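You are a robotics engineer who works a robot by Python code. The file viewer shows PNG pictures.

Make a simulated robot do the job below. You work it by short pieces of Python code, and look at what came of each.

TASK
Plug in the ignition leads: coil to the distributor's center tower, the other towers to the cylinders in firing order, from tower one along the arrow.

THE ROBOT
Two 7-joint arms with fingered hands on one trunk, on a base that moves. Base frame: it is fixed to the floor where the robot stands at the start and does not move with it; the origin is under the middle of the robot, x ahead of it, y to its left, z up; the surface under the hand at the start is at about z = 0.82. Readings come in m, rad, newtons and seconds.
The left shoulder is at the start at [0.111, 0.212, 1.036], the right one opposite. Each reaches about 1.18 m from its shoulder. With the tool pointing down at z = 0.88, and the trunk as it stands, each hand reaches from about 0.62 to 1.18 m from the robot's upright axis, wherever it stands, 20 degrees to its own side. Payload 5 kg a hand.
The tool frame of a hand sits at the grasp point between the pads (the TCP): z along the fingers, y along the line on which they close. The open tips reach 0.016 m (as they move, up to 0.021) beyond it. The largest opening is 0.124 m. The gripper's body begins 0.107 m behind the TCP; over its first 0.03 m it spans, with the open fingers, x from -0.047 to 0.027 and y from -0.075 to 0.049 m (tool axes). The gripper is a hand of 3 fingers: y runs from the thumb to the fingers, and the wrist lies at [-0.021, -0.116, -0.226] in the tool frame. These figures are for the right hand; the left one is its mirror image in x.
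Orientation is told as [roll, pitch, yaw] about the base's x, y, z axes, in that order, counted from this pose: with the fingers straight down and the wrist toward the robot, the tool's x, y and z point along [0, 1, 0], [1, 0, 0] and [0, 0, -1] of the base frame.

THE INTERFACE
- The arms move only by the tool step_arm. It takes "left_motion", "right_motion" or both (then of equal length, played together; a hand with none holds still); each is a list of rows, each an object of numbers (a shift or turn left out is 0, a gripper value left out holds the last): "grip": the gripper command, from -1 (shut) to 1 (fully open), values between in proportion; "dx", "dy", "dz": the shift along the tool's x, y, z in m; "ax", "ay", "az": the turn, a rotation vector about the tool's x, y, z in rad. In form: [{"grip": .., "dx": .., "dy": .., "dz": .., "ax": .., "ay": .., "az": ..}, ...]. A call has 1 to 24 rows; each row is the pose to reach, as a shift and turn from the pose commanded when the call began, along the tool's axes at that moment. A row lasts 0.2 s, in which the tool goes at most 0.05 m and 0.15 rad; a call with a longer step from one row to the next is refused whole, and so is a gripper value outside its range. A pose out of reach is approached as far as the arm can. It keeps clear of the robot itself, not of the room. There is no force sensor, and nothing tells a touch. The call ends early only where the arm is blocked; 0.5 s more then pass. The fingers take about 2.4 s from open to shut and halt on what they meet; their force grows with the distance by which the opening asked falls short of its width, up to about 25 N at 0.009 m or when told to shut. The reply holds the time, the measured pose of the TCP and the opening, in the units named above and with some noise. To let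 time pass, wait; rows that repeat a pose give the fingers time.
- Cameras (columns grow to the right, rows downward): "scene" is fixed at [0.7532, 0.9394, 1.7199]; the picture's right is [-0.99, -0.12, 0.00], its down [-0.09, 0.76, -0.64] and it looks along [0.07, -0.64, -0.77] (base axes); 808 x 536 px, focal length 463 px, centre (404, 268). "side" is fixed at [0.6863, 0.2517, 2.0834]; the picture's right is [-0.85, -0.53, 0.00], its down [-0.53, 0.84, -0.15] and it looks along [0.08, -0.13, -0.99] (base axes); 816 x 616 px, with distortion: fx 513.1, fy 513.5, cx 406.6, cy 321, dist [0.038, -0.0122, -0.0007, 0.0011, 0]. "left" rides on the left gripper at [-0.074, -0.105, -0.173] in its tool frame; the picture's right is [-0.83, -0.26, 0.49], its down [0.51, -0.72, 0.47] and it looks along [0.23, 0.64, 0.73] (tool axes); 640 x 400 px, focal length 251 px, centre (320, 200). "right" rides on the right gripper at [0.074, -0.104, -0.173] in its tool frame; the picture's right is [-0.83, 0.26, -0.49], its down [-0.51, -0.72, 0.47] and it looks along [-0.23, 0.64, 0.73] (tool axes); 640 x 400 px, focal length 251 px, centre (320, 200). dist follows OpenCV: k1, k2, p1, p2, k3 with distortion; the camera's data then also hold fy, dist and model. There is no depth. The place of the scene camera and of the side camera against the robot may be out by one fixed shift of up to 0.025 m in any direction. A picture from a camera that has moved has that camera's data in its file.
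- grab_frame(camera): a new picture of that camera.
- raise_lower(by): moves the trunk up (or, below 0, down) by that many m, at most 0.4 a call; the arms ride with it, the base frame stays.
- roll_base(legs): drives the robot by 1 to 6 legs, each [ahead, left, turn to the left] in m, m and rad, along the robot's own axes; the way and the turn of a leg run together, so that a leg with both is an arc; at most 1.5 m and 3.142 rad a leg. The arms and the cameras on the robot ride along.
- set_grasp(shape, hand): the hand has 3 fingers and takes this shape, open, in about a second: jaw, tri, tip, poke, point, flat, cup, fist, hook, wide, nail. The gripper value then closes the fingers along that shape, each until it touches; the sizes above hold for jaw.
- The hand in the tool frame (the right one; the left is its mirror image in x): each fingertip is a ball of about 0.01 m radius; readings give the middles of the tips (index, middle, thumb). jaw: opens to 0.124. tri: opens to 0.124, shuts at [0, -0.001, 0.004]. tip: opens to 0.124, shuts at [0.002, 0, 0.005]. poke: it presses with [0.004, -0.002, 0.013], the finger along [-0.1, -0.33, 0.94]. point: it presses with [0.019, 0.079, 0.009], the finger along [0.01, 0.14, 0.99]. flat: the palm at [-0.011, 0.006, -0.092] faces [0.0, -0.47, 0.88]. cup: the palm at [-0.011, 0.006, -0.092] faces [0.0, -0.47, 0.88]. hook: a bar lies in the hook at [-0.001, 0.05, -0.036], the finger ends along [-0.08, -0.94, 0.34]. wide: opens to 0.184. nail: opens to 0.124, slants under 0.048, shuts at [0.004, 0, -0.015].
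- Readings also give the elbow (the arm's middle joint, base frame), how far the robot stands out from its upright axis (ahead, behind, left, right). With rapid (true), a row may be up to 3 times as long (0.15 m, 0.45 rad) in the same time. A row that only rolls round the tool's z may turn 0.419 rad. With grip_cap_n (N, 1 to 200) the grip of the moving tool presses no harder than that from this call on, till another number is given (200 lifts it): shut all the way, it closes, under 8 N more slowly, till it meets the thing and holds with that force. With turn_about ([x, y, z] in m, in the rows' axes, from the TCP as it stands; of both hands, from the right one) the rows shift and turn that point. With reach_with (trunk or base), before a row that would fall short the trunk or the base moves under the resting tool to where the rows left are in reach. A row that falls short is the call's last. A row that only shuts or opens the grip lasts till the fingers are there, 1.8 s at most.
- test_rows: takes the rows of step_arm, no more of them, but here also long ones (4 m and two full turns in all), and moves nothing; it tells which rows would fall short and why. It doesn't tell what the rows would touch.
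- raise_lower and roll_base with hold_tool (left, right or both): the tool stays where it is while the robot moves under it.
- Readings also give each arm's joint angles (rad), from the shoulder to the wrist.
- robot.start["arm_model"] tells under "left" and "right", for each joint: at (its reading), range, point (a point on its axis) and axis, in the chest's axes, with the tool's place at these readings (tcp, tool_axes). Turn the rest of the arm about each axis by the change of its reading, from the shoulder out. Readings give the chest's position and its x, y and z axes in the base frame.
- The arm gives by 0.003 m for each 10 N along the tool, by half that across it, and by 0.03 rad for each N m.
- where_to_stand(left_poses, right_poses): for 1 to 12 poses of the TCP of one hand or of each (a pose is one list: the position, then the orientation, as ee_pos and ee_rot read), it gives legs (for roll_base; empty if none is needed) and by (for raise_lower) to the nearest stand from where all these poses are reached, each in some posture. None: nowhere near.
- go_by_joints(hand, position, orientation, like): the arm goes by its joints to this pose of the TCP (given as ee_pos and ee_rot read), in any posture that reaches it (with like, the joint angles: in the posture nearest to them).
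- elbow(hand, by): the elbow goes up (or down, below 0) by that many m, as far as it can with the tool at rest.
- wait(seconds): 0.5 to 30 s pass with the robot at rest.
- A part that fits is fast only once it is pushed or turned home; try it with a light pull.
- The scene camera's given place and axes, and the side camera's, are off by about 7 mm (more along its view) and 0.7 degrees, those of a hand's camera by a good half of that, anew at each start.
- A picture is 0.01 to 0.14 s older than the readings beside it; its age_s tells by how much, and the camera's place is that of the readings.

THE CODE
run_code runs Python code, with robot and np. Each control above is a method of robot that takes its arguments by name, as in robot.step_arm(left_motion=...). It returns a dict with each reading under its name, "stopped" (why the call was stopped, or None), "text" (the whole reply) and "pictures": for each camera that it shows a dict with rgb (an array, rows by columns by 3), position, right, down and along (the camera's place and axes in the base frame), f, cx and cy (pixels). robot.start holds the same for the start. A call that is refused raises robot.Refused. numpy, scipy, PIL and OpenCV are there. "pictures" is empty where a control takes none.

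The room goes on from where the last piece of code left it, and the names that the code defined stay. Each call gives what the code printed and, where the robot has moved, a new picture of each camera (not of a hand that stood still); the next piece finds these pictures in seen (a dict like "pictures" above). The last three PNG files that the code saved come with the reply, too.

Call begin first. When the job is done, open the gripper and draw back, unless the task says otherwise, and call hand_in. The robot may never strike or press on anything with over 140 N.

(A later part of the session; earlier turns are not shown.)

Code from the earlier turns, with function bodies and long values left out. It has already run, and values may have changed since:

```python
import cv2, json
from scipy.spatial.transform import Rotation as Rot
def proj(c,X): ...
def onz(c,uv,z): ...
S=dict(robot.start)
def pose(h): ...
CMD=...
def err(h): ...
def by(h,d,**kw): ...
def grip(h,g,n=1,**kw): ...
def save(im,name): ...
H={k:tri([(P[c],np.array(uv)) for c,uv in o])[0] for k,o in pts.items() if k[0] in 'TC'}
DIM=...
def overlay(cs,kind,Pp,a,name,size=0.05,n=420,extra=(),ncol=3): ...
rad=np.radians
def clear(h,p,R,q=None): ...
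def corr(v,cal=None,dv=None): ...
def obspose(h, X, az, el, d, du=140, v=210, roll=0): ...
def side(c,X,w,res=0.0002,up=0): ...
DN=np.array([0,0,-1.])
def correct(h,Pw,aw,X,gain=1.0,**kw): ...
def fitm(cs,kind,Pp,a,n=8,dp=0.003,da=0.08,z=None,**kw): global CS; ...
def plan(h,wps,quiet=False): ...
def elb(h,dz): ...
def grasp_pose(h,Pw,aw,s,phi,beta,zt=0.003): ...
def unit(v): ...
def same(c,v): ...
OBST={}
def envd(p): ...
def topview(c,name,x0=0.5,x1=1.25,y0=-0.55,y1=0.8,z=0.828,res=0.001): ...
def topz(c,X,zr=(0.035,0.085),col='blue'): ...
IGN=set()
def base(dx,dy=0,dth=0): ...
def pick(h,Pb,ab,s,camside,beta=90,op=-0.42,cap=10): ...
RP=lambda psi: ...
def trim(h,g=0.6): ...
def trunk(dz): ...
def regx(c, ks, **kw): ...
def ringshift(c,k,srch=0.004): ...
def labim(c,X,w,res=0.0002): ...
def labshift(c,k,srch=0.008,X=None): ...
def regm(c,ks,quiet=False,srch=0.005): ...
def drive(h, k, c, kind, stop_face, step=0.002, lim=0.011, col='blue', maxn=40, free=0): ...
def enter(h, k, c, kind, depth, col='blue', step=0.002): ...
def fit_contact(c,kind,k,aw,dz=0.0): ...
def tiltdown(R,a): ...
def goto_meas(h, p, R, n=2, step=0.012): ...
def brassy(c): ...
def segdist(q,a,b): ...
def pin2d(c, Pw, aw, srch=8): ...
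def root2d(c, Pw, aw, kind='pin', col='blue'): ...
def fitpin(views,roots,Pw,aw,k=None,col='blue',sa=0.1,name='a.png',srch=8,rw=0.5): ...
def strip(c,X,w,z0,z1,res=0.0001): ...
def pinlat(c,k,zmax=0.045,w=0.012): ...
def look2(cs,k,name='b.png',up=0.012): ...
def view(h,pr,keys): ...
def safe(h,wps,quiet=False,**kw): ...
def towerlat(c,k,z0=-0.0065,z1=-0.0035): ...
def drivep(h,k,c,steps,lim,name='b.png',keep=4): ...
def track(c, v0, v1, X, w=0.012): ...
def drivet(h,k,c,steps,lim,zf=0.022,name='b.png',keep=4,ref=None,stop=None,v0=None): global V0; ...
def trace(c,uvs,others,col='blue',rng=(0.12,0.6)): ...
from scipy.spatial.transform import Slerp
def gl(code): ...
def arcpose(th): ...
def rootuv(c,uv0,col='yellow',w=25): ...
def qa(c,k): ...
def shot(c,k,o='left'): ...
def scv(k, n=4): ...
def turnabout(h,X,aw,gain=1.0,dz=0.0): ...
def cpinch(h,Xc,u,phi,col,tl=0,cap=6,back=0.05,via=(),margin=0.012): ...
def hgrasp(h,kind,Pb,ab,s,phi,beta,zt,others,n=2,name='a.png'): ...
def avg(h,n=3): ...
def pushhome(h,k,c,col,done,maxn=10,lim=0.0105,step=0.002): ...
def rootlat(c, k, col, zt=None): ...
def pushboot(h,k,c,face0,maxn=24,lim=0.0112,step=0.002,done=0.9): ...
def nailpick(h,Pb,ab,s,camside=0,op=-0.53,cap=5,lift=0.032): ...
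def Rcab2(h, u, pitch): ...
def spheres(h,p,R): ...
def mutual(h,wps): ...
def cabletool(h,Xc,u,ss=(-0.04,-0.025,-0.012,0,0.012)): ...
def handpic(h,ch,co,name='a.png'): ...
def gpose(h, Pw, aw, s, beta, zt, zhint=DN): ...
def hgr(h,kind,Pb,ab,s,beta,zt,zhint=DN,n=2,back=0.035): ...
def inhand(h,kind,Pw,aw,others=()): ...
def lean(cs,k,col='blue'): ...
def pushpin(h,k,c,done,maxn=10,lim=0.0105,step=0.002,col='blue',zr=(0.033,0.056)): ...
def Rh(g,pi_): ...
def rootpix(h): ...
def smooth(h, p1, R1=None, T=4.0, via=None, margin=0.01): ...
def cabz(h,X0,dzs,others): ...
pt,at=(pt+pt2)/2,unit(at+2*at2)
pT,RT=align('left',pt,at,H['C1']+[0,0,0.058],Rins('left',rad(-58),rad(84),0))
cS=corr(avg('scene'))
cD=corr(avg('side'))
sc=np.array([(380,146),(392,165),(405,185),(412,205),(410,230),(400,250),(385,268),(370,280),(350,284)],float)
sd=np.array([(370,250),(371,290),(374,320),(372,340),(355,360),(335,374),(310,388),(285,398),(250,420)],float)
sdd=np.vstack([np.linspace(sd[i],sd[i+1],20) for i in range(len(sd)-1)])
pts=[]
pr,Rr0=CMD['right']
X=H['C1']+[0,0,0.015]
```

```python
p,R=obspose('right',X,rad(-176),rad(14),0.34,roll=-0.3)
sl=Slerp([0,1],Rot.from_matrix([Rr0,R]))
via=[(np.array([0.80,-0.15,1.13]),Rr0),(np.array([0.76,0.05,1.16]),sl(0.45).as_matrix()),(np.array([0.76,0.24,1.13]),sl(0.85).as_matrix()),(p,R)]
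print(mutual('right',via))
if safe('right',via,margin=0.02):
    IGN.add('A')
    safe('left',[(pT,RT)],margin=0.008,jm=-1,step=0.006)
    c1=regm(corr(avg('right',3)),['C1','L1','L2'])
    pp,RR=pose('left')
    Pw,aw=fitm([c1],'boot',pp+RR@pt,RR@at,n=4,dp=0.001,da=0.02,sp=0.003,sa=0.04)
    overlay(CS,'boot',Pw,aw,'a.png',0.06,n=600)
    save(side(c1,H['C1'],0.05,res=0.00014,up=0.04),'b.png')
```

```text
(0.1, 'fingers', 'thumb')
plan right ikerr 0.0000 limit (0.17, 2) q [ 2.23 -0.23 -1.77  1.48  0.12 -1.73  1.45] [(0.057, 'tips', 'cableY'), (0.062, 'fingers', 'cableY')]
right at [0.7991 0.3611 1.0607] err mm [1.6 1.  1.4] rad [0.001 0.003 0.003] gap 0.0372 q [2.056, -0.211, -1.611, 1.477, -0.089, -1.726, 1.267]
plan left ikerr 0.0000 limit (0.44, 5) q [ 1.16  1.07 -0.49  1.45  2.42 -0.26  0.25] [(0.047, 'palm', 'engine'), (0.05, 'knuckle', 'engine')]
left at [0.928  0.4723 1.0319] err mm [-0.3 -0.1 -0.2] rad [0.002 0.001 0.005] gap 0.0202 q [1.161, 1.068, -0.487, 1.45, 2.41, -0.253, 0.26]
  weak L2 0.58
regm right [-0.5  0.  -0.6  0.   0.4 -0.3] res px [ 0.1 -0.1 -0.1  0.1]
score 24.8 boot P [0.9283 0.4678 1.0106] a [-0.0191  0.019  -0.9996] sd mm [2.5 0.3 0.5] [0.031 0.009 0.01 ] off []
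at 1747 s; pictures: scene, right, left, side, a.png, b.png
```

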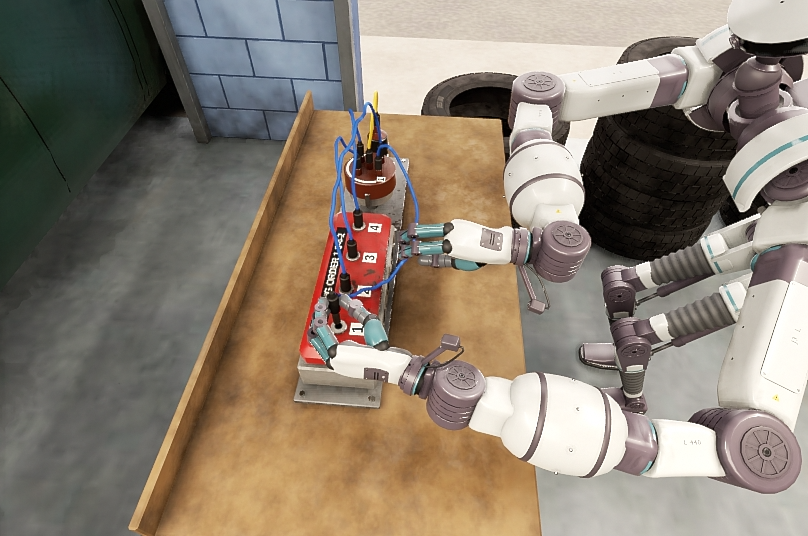

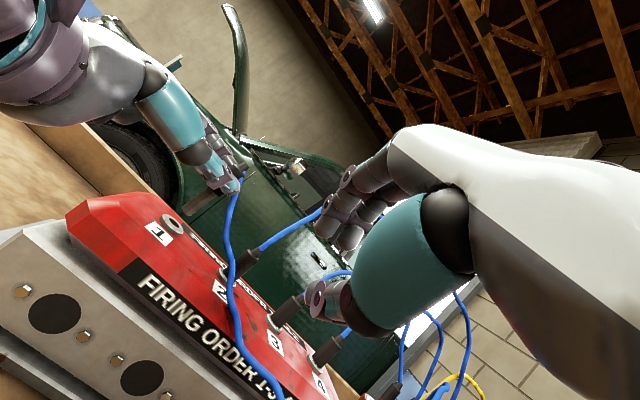

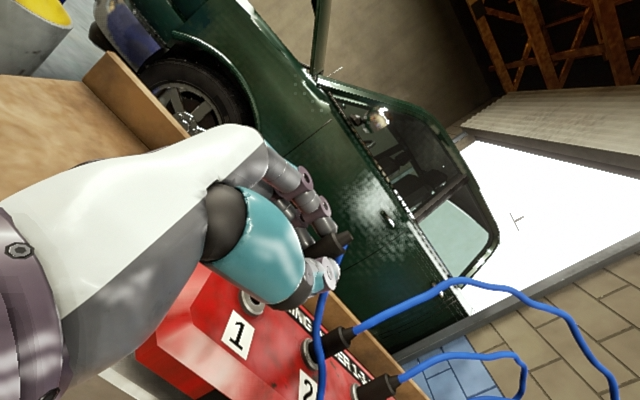

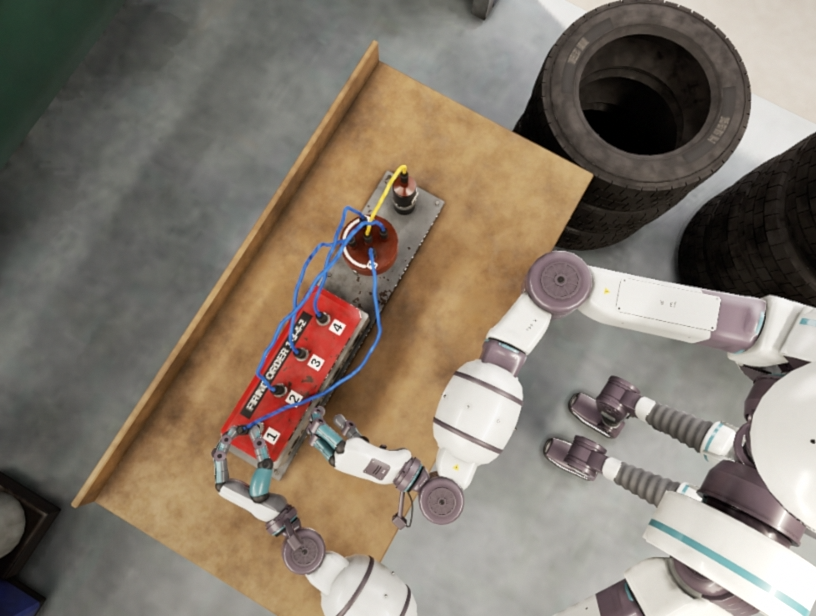

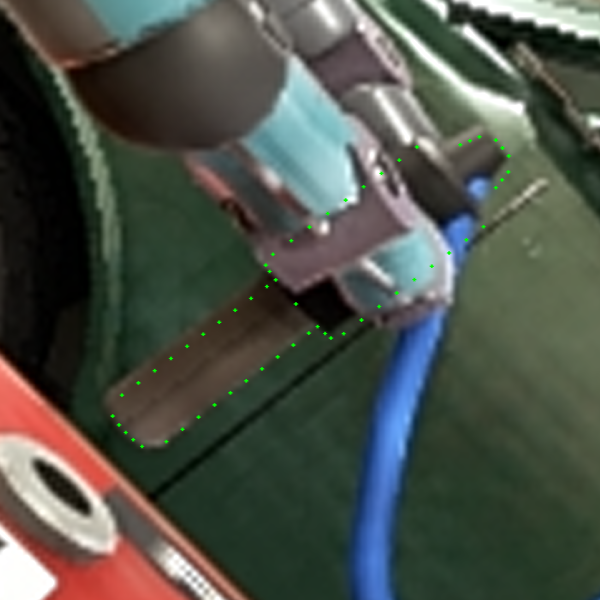

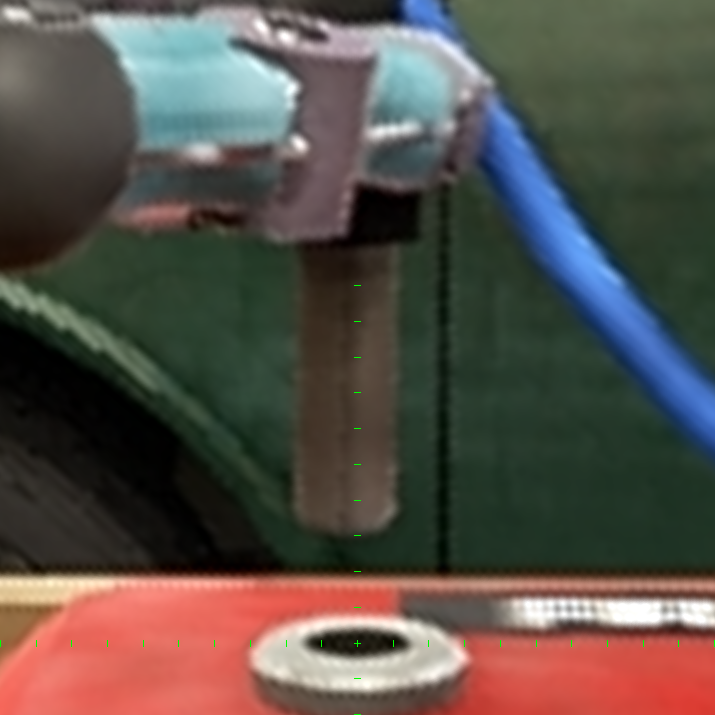

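```python
p2,R2_=obspose('right',X,rad(-133),rad(14),0.36,roll=-0.5)
IGN.discard('A')
via=[(p2+[-0.04,0.02,0.02],Slerp([0,1],Rot.from_matrix([CMD['right'][1],R2_]))(0.6).as_matrix()),(p2,R2_)]
print(mutual('right',via))
if safe('right',via,margin=0.02):
    c2=regm(corr(avg('right',3)),['C1','L1','L2'])
    Pw,aw=fitm([c1,c2],'boot',Pw,aw,n=4,dp=0.001,da=0.02,sp=0.003,sa=0.04)
    overlay(CS,'boot',Pw,aw,'a.png',0.06,n=500)
    save(side(c2,H['C1'],0.05,res=0.00014,up=0.04),'b.png')
IGN.add('A')
```

```text
(0.119, 'fingers', 'thumb')
plan right ikerr 0.0000 limit (0.39, 2) q [ 2.14  0.25 -1.66  1.62 -0.19 -0.61  1.25] [(0.045, 'tips', 'cableC'), (0.063, 'fingers', 'cableB')]
right at [0.8879 0.2969 1.0847] err mm [ 1.  -0.1  2.7] rad [ 0.002 -0.001  0.003] gap 0.0372 q [2.122, 0.257, -1.634, 1.613, -0.182, -0.597, 1.218]
regm right [-0.6  0.9 -0.  -3.6 -0.1  3.8] res px [ 0.1 -0.  -0.2  0.1  0.1 -0.1]
score 56.9 boot P [0.9292 0.4678 1.0103] a [-0.0113  0.0173 -0.9998] sd mm [0.4 0.3 0.2] [0.012 0.008 0.01 ] off []
at 1750 s; pictures: scene, right, side, a.png, b.png
```

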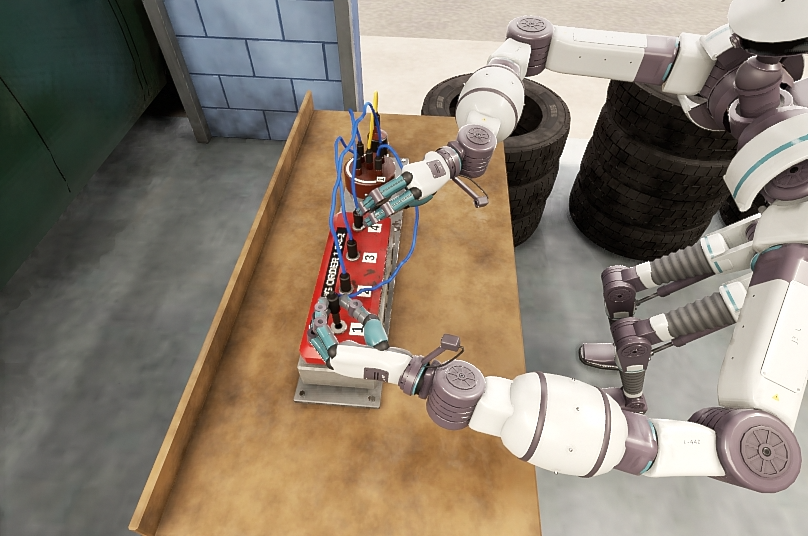

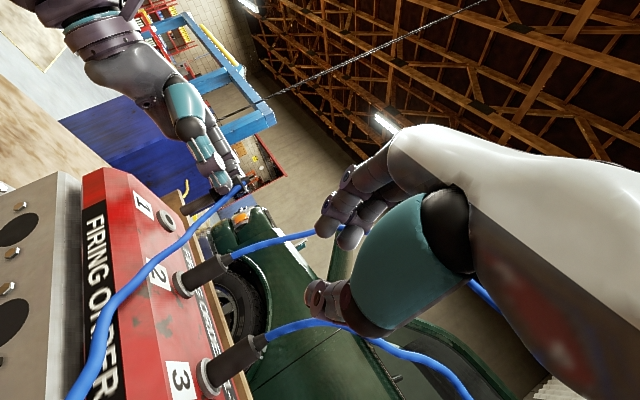

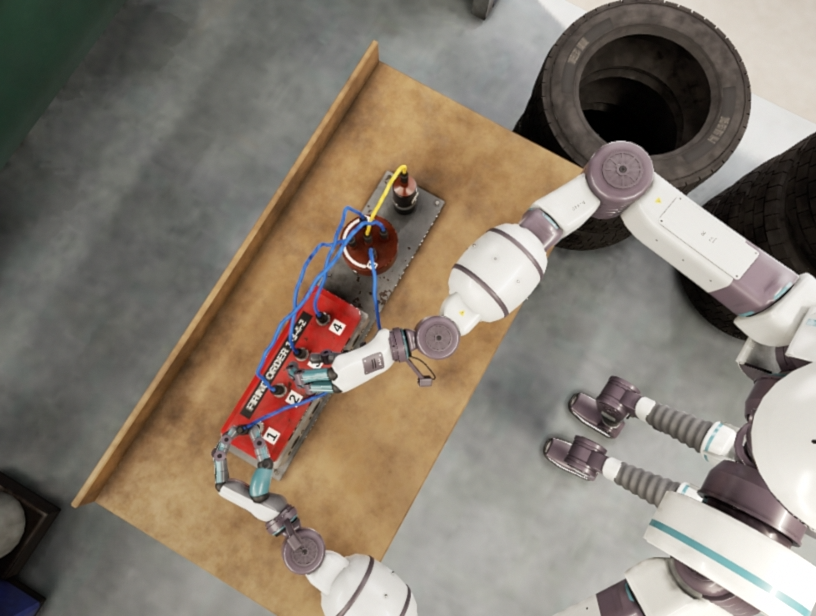

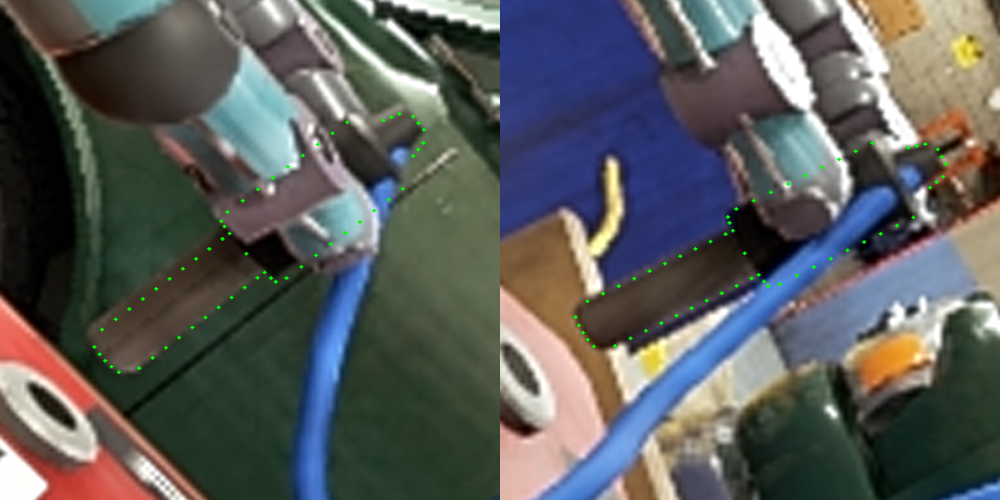

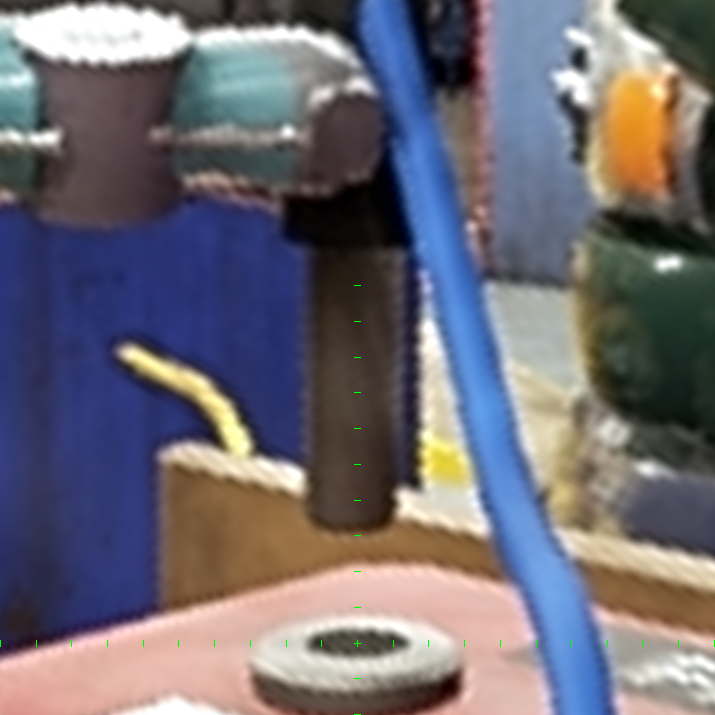

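```python
print(DIM['boot'])
aw=unit([-0.011,0.014,-1]);tip=H['C1']+[-0.0001,0.0011,0]
Pw=np.r_[tip[:2]-aw[:2]*0.04,1.0103]
Pw,aw=correct('left',Pw,aw,H['C1']+[0,0,0.044])
c2b=same(c2,avg('right',3))
Pw,aw=fitm([c2b],'boot',Pw,aw,n=4,dp=0.001,da=0.02,sp=0.001,sa=0.02)
save(side(c2b,H['C1'],0.035,res=0.0001,up=0.022),'b.png')
```

```text
{'rs': 0.006, 'ls': 0.0403, 'rb': 0.0102, 'lb': 0.04, 'lt': 0.01, 'rt0': 0.0065, 'rt1': 0.004}
left at [0.9282 0.4731 1.0193] err mm [ 0.5  0.9 -0.1] rad [-0.001  0.001  0.003] gap 0.0203 q [1.119, 1.031, -0.433, 1.436, 2.417, -0.269, 0.222]
score 29.8 boot P [0.9295 0.4678 0.9989] a [-0.0066  0.0059 -1.    ] sd mm [0.7 0.7 0.3] [0.013 0.014 0.01 ] off []
at 1752 s; pictures: scene, left, side, b.png
```

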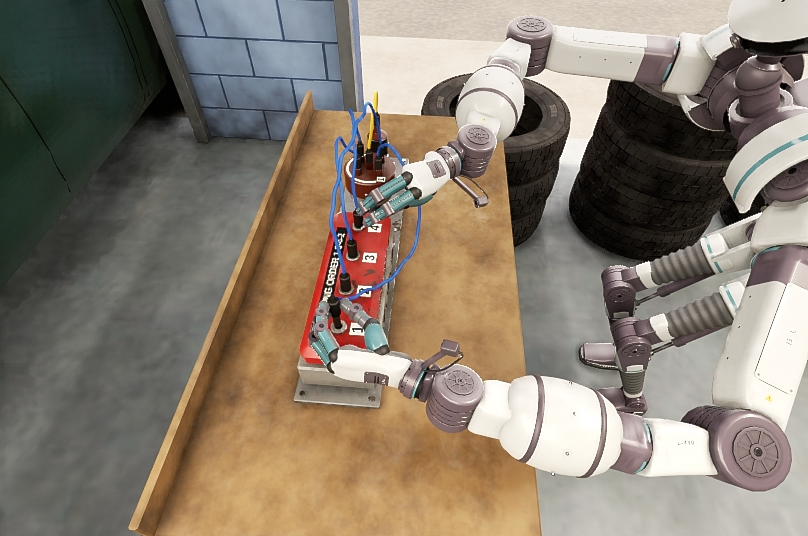

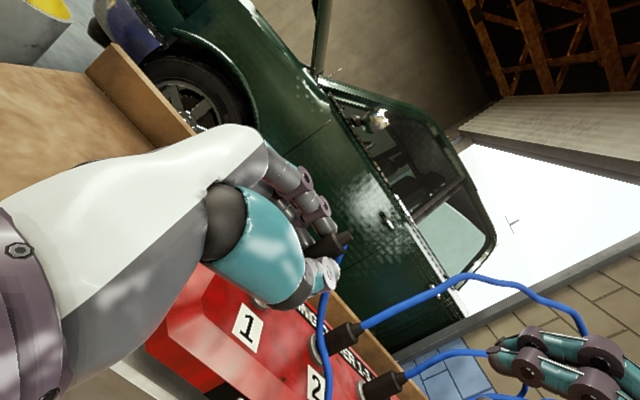

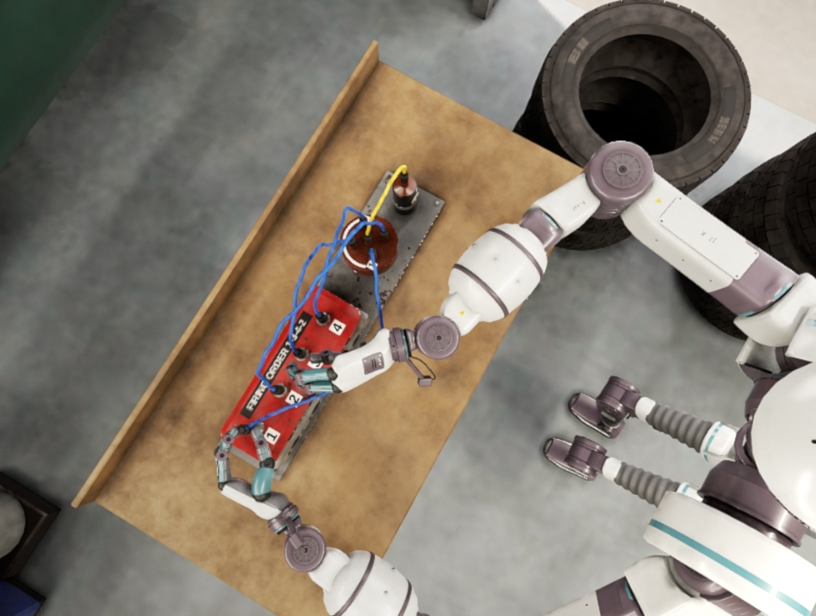

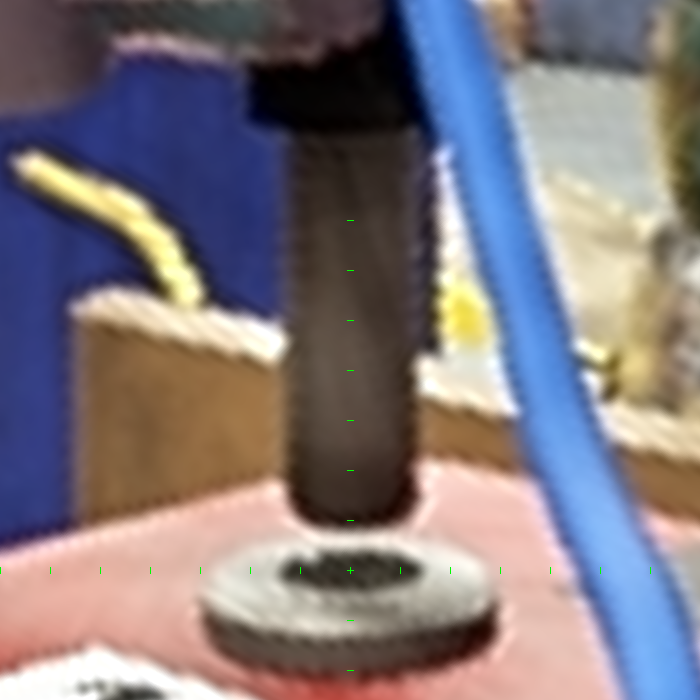

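```python
p1,R1_=obspose('right',X,rad(-176),rad(12),0.33,roll=-0.35)
IGN.discard('A')
via=[(p2+[-0.045,0.025,0.015],Slerp([0,1],Rot.from_matrix([CMD['right'][1],R1_]))(0.45).as_matrix()),(p1,R1_)]
print(mutual('right',via))
if safe('right',via,margin=0.02):
    c1=regm(corr(avg('right',3)),['C1','L1'])
    Pw,aw=fitm([c1,c2b],'boot',Pw,aw,n=4,dp=0.001,da=0.02,sp=0.002,sa=0.03)
    save(side(c1,H['C1'],0.035,res=0.0001,up=0.022),'b.png')
IGN.add('A')
```

```text
(0.106, 'camera', 'wrist')
plan right ikerr 0.0000 limit (0.19, 2) q [ 2.03 -0.21 -1.61  1.46 -0.16 -1.7   1.22] [(0.063, 'tips', 'cableC'), (0.078, 'fingers', 'cableB')]
right at [0.8062 0.3635 1.0594] err mm [1.2 0.1 2.4] rad [ 0.002 -0.004 -0.001] gap 0.0372 q [2.044, -0.209, -1.625, 1.459, -0.147, -1.702, 1.23]
regm right [-0.3  0.9 -0.2  0.6 -0.4  1.7] res px [ 0.1 -0.1 -0.1  0. ]
score 57.1 boot P [0.9299 0.4684 0.9988] a [-0.0239 -0.0197 -0.9995] sd mm [0.4 0.2 0.2] [0.011 0.007 0.01 ] off []
at 1755 s; pictures: scene, right, side, b.png
```

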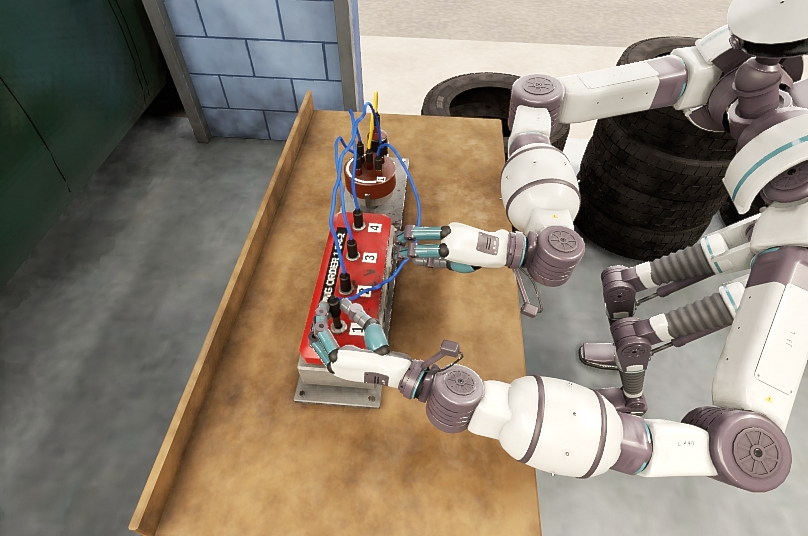

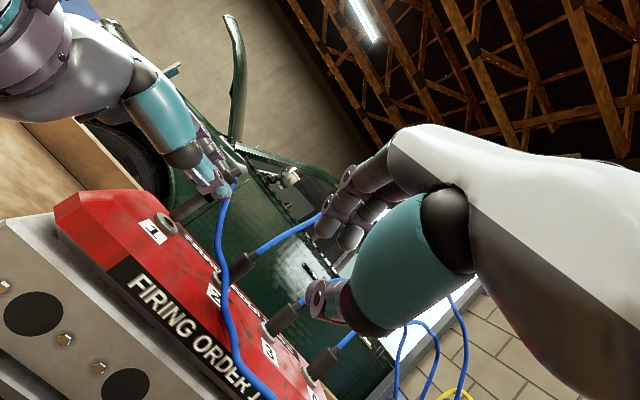

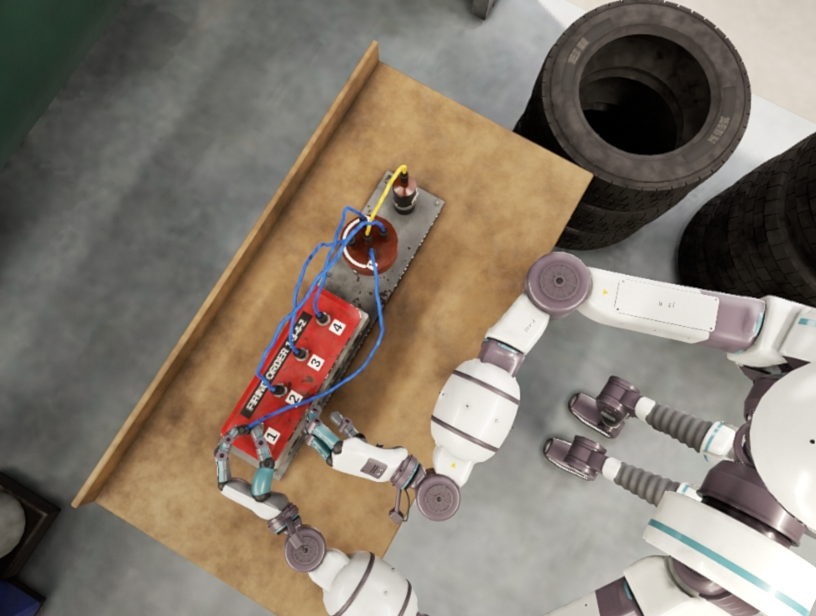

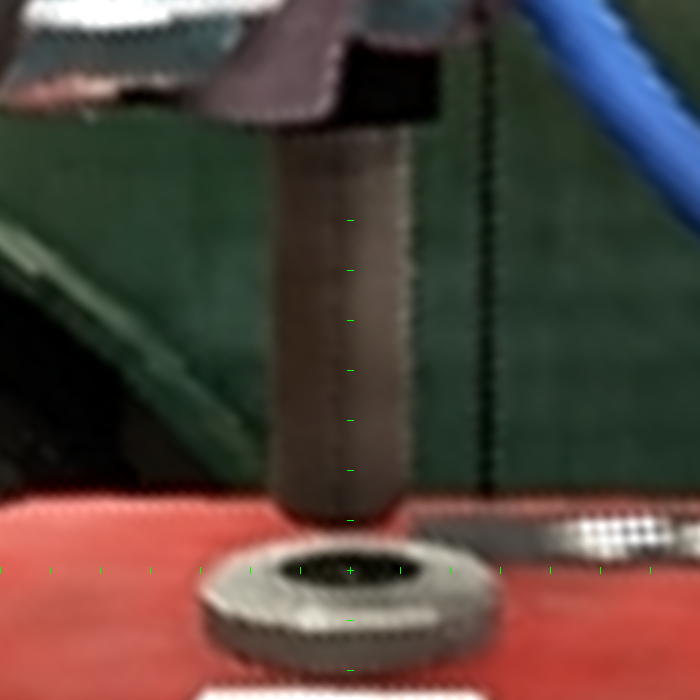

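```python
by('left',[-0.0007,-0.0007,-0.002],settle=4)
ims=[side(same(c1,avg('right',2)),H['C1'],0.03,res=0.00014,up=0.02)]
by('left',[0,0,-0.0075],step=0.0015,settle=4)
ims.append(side(same(c1,avg('right',2)),H['C1'],0.03,res=0.00014,up=0.02))
save(np.hstack(ims),'b.png')
```

```text
left at [0.927  0.4725 1.0174] err mm [0. 1. 0.] rad [-0.001  0.001  0.003] gap 0.0203 q [1.114, 1.033, -0.428, 1.443, 2.417, -0.265, 0.222]
left at [0.9268 0.4718 1.0092] err mm [-0.2  0.3 -0.7] rad [-0.001  0.001  0.003] gap 0.0203 q [1.101, 1.019, -0.414, 1.436, 2.416, -0.272, 0.209]
at 1758 s; pictures: scene, left, side, b.png
```

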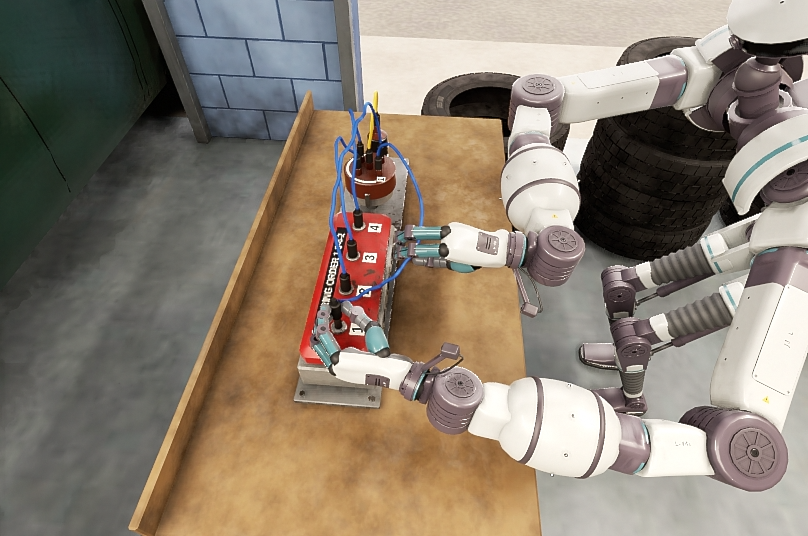

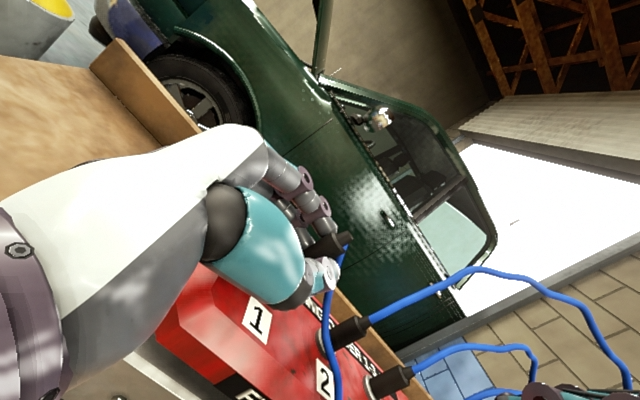

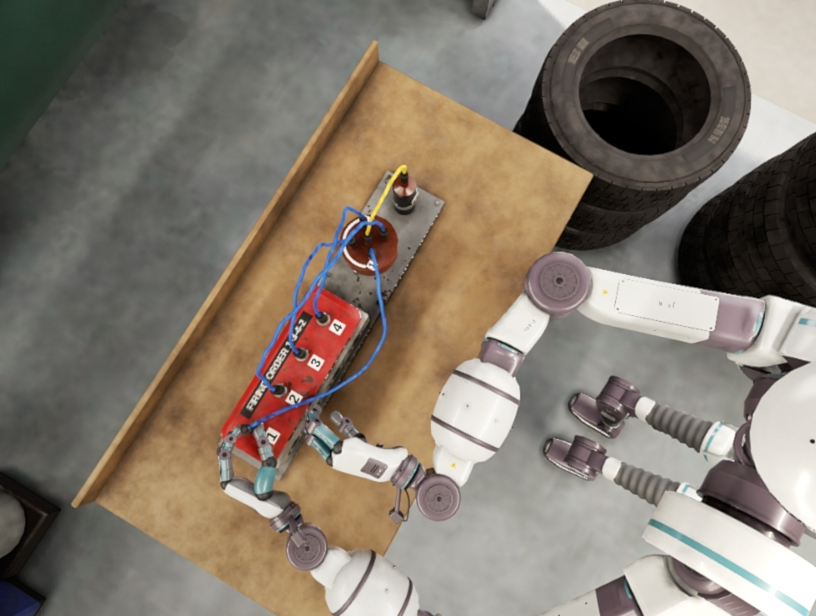

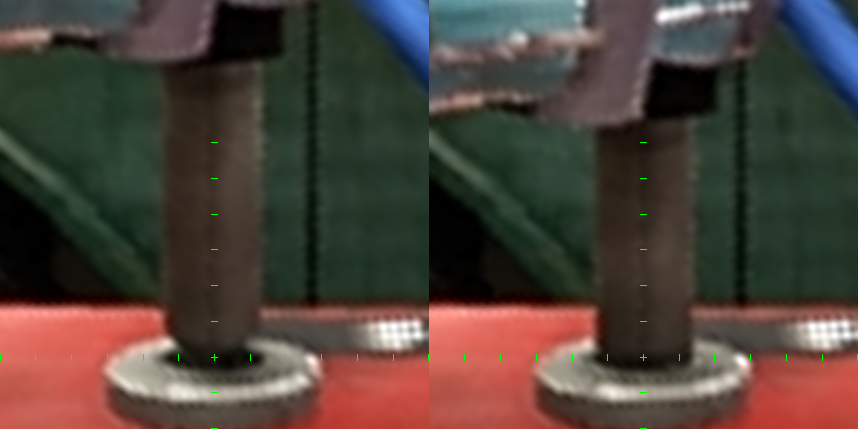

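```python
def facez(c,k,z0,z1,u=(0.003,0.0055)):
    X=H[k];t=c['position']-X;t[2]=0;t=unit(t);n=np.cross([0,0,1.],t)
    us=np.linspace(u[0],u[1],8);zs=np.arange(z0,z1,0.0001)
    U,Z=np.meshgrid(us,zs);D=np.sqrt(0.0102**2-U**2)
    uv=proj(c,X+U.reshape(-1,1)*n+D.reshape(-1,1)*t+Z.reshape(-1,1)*np.array([0,0,1.])).reshape(U.shape+(2,)).astype(np.float32)
    im=cv2.remap(c['rgb'],uv[...,0],uv[...,1],cv2.INTER_CUBIC).astype(float).mean(2).mean(1)
    g=np.convolve(im,np.r_[-np.ones(15),np.ones(15)]/15,'valid')
    return zs[15+int(g.argmax())]*1000,float(g.max())
f=34.5;print(facez(same(c1,avg('right',2)),'C1',0.026,0.040))
for i in range(9):
    by('left',[0,0,-0.003],quiet=True,settle=3,step=0.003);e=err('left')
    f,g=facez(same(c1,avg('right',2)),'C1',(f-8)/1000,(f+3)/1000)
    print('cmd %.4f z %.4f'%(CMD['left'][0][2],pose('left')[0][2]),np.round(e[0]*1000,1),np.round(e[1],3),'face %.1f (%.0f)'%(f,g),S['left_finger_gap'])
    if f<17.5 or e[0][2]>0.007:break
save(side(same(c1,avg('right',2)),H['C1'],0.045,res=0.00014,up=0.03),'b.png')
```

```text
(np.float64(34.89999999999994), 32.48055555555556)
cmd 1.0069 z 1.0064 [-1.6 -0.  -0.5] [-0.001  0.001  0.003] face 31.6 (32) 0.0202
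cmd 1.0039 z 1.0029 [-0.4  0.7 -1. ] [0.002 0.004 0.004] face 27.8 (19) 0.0202
cmd 1.0009 z 1.0003 [-1.3 -0.6 -0.6] [-0.     0.002  0.003] face 25.0 (18) 0.0202
cmd 0.9979 z 0.9995 [-0.1  0.2  1.6] [-0.002 -0.     0.002] face 23.8 (16) 0.0203
cmd 0.9949 z 0.9959 [-1.5  0.3  1. ] [-0.004 -0.002  0.002] face 17.6 (15) 0.0203
cmd 0.9919 z 0.9929 [ 0.1 -0.8  1. ] [0.001 0.    0.004] face 17.9 (24) 0.0203
cmd 0.9889 z 0.9920 [-1.3  0.4  3.1] [-0.002 -0.003  0.005] face 16.7 (21) 0.0203
at 1764 s; pictures: scene, left, side, b.png
```

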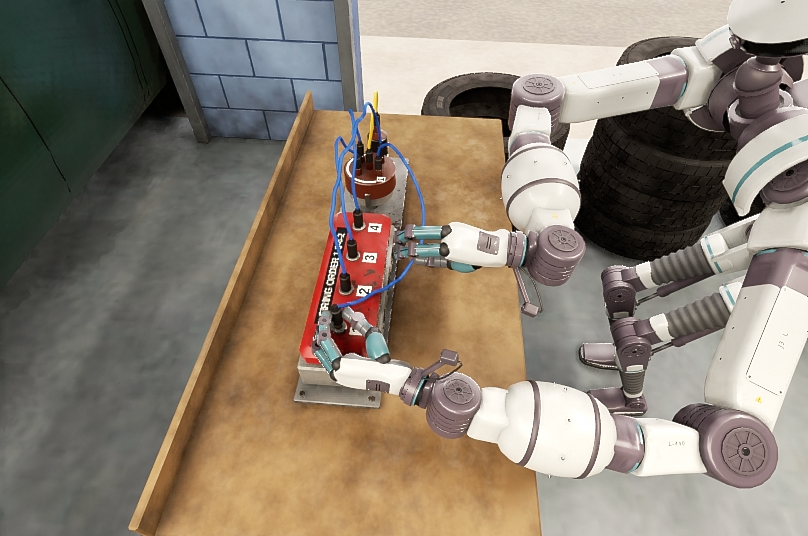

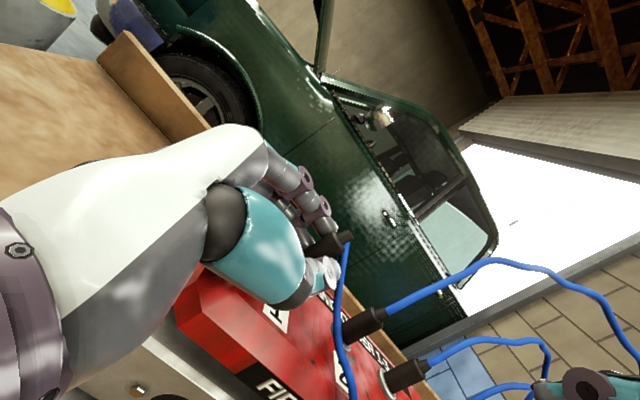

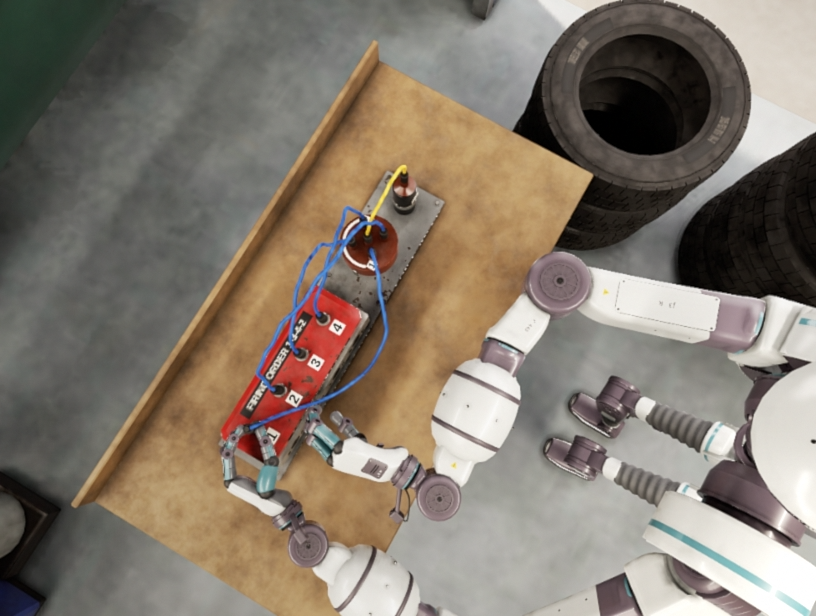

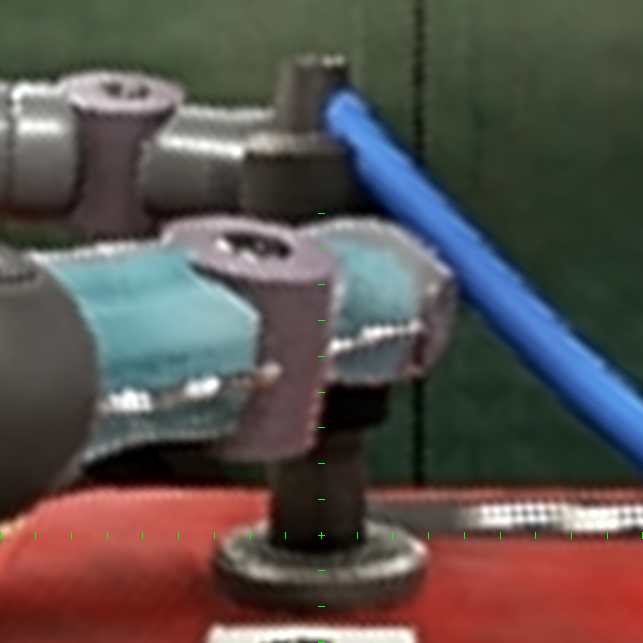

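```python
by('left',[0,0,0.0025],settle=3)
grip('left',-0.5,3)
Pw=H['C1']+[0,0,0.0165]
pg,Rg=grasp_pose('left',Pw,DN,0.026,rad(-66),rad(79),zt=0.0005)
print(pg,clear('left',pg-[0,0,0.017],Rg)[:4])
print(safe('left',[(pg,Rg)],margin=0.0,jm=-1,step=0.002,astep=0.03))
print(S['left_elbow'])
if S['left_joint angles'][1]<1.3: elb('left',0.06)
print(clear('left',pg-[0,0,0.017],Rg,S['left_joint angles'])[:4])
cc=same(c1,avg('right',2));print(facez(cc,'C1',0.008,0.024))
save(side(cc,H['C1'],0.045,res=0.00014,up=0.03),'b.png')
```

```text
left at [0.9258 0.4721 0.9923] err mm [-1.2  0.6  0.9] rad [0.001 0.    0.002] gap 0.0203 q [1.07, 0.984, -0.374, 1.417, 2.407, -0.293, 0.175]
left gap 0.0302 [[-0.0132, 0.0247, 0.0041], [0.0121, 0.0251, 0.0045], [-0.0003, -0.0257, 0.0042]] None
[0.929  0.4683 0.9963] [(0.007, 'fingers', 'engine'), (0.01, 'tips', 'engine'), (0.011, 'knuckle', 'engine'), (0.018, 'thumb', 'engine')]
plan left ikerr 0.0000 limit (0.6, 5) q [ 1.3   1.08 -0.63  1.34  2.27 -0.49  0.36] [(0.017, 'knuckle', 'engine'), (0.018, 'fingers', 'engine')]
left at [0.929  0.4671 0.9953] err mm [-0.  -1.2 -1. ] rad [-0.001 -0.003 -0.001] gap 0.03 q [1.314, 1.094, -0.654, 1.349, 2.302, -0.469, 0.335]
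True
[0.2862, 0.6286, 1.0047]
elbow None [0.291, 0.6423, 1.0577] [1.548, 1.182, -1.047, 1.346, 2.73, -0.386, 0.051] [-0.  -1.3 -1.1]
[(0.007, 'fingers', 'engine'), (0.01, 'tips', 'engine'), (0.011, 'knuckle', 'engine'), (0.018, 'thumb', 'engine')]
(np.float64(16.799999999999947), 17.86111111111111)
at 1771 s; pictures: scene, left, side, b.png
```

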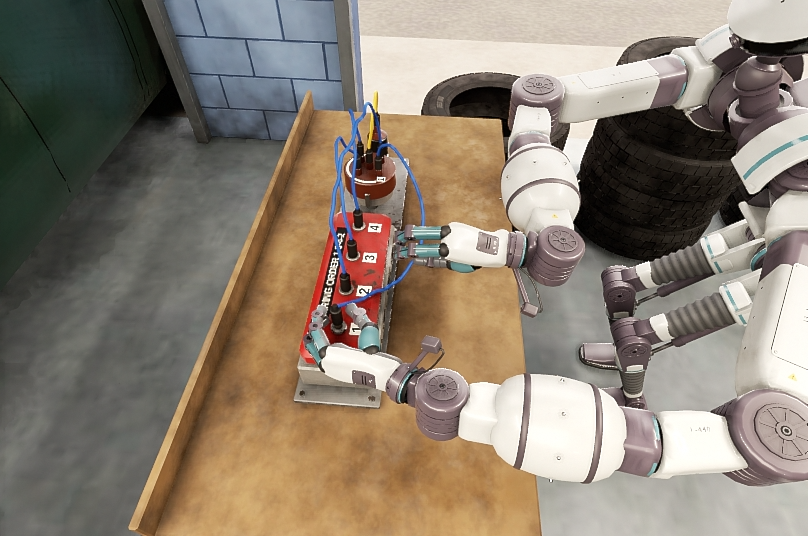

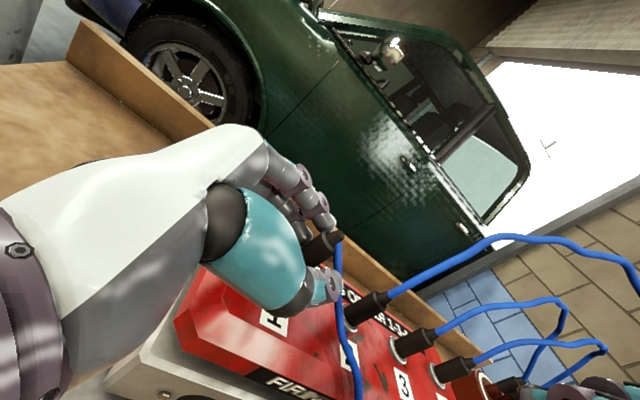

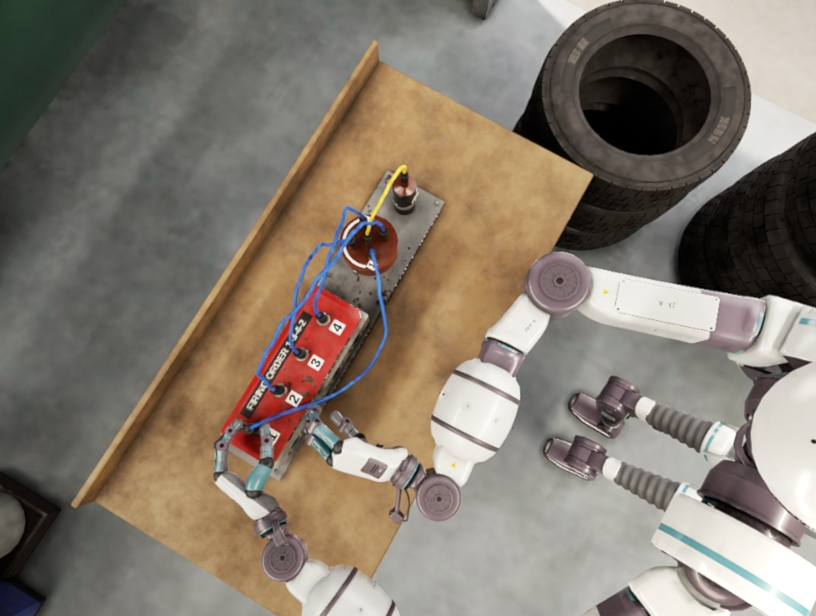

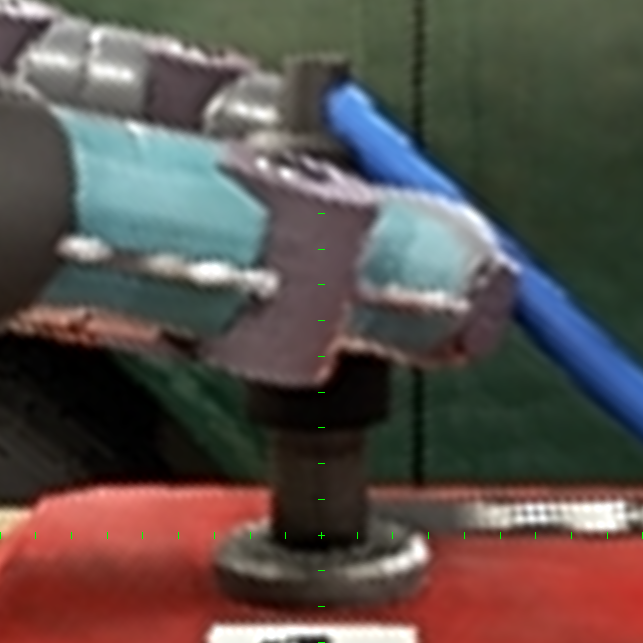

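```python
grip('left',-1,3,grip_cap_n=10)
cc=same(c1,avg('right',2));print(facez(cc,'C1',0.008,0.024),np.round(err('left')[0]*1000,1))
cl=corr(avg('left',2))
uv=proj(cl,H['C1']+[0,0,0.045]).astype(int)
im=cv2.resize(cl['rgb'][uv[1]-70:uv[1]+70,uv[0]-70:uv[0]+70],(643,643),interpolation=cv2.INTER_CUBIC)
a=side(cc,H['C1'],0.045,res=0.00014,up=0.03)
save(np.hstack([a,im[:a.shape[0]]]),'b.png')
```

```text
left gap 0.0152 [[-0.011, 0.0183, 0.0044], [0.0129, 0.0194, 0.0054], [0.0011, -0.0161, 0.0041]] None
(np.float64(17.39999999999994), 26.866666666666667) [ 0.3 -0.7 -0.8]
at 1773 s; pictures: scene, left, side, b.png
```

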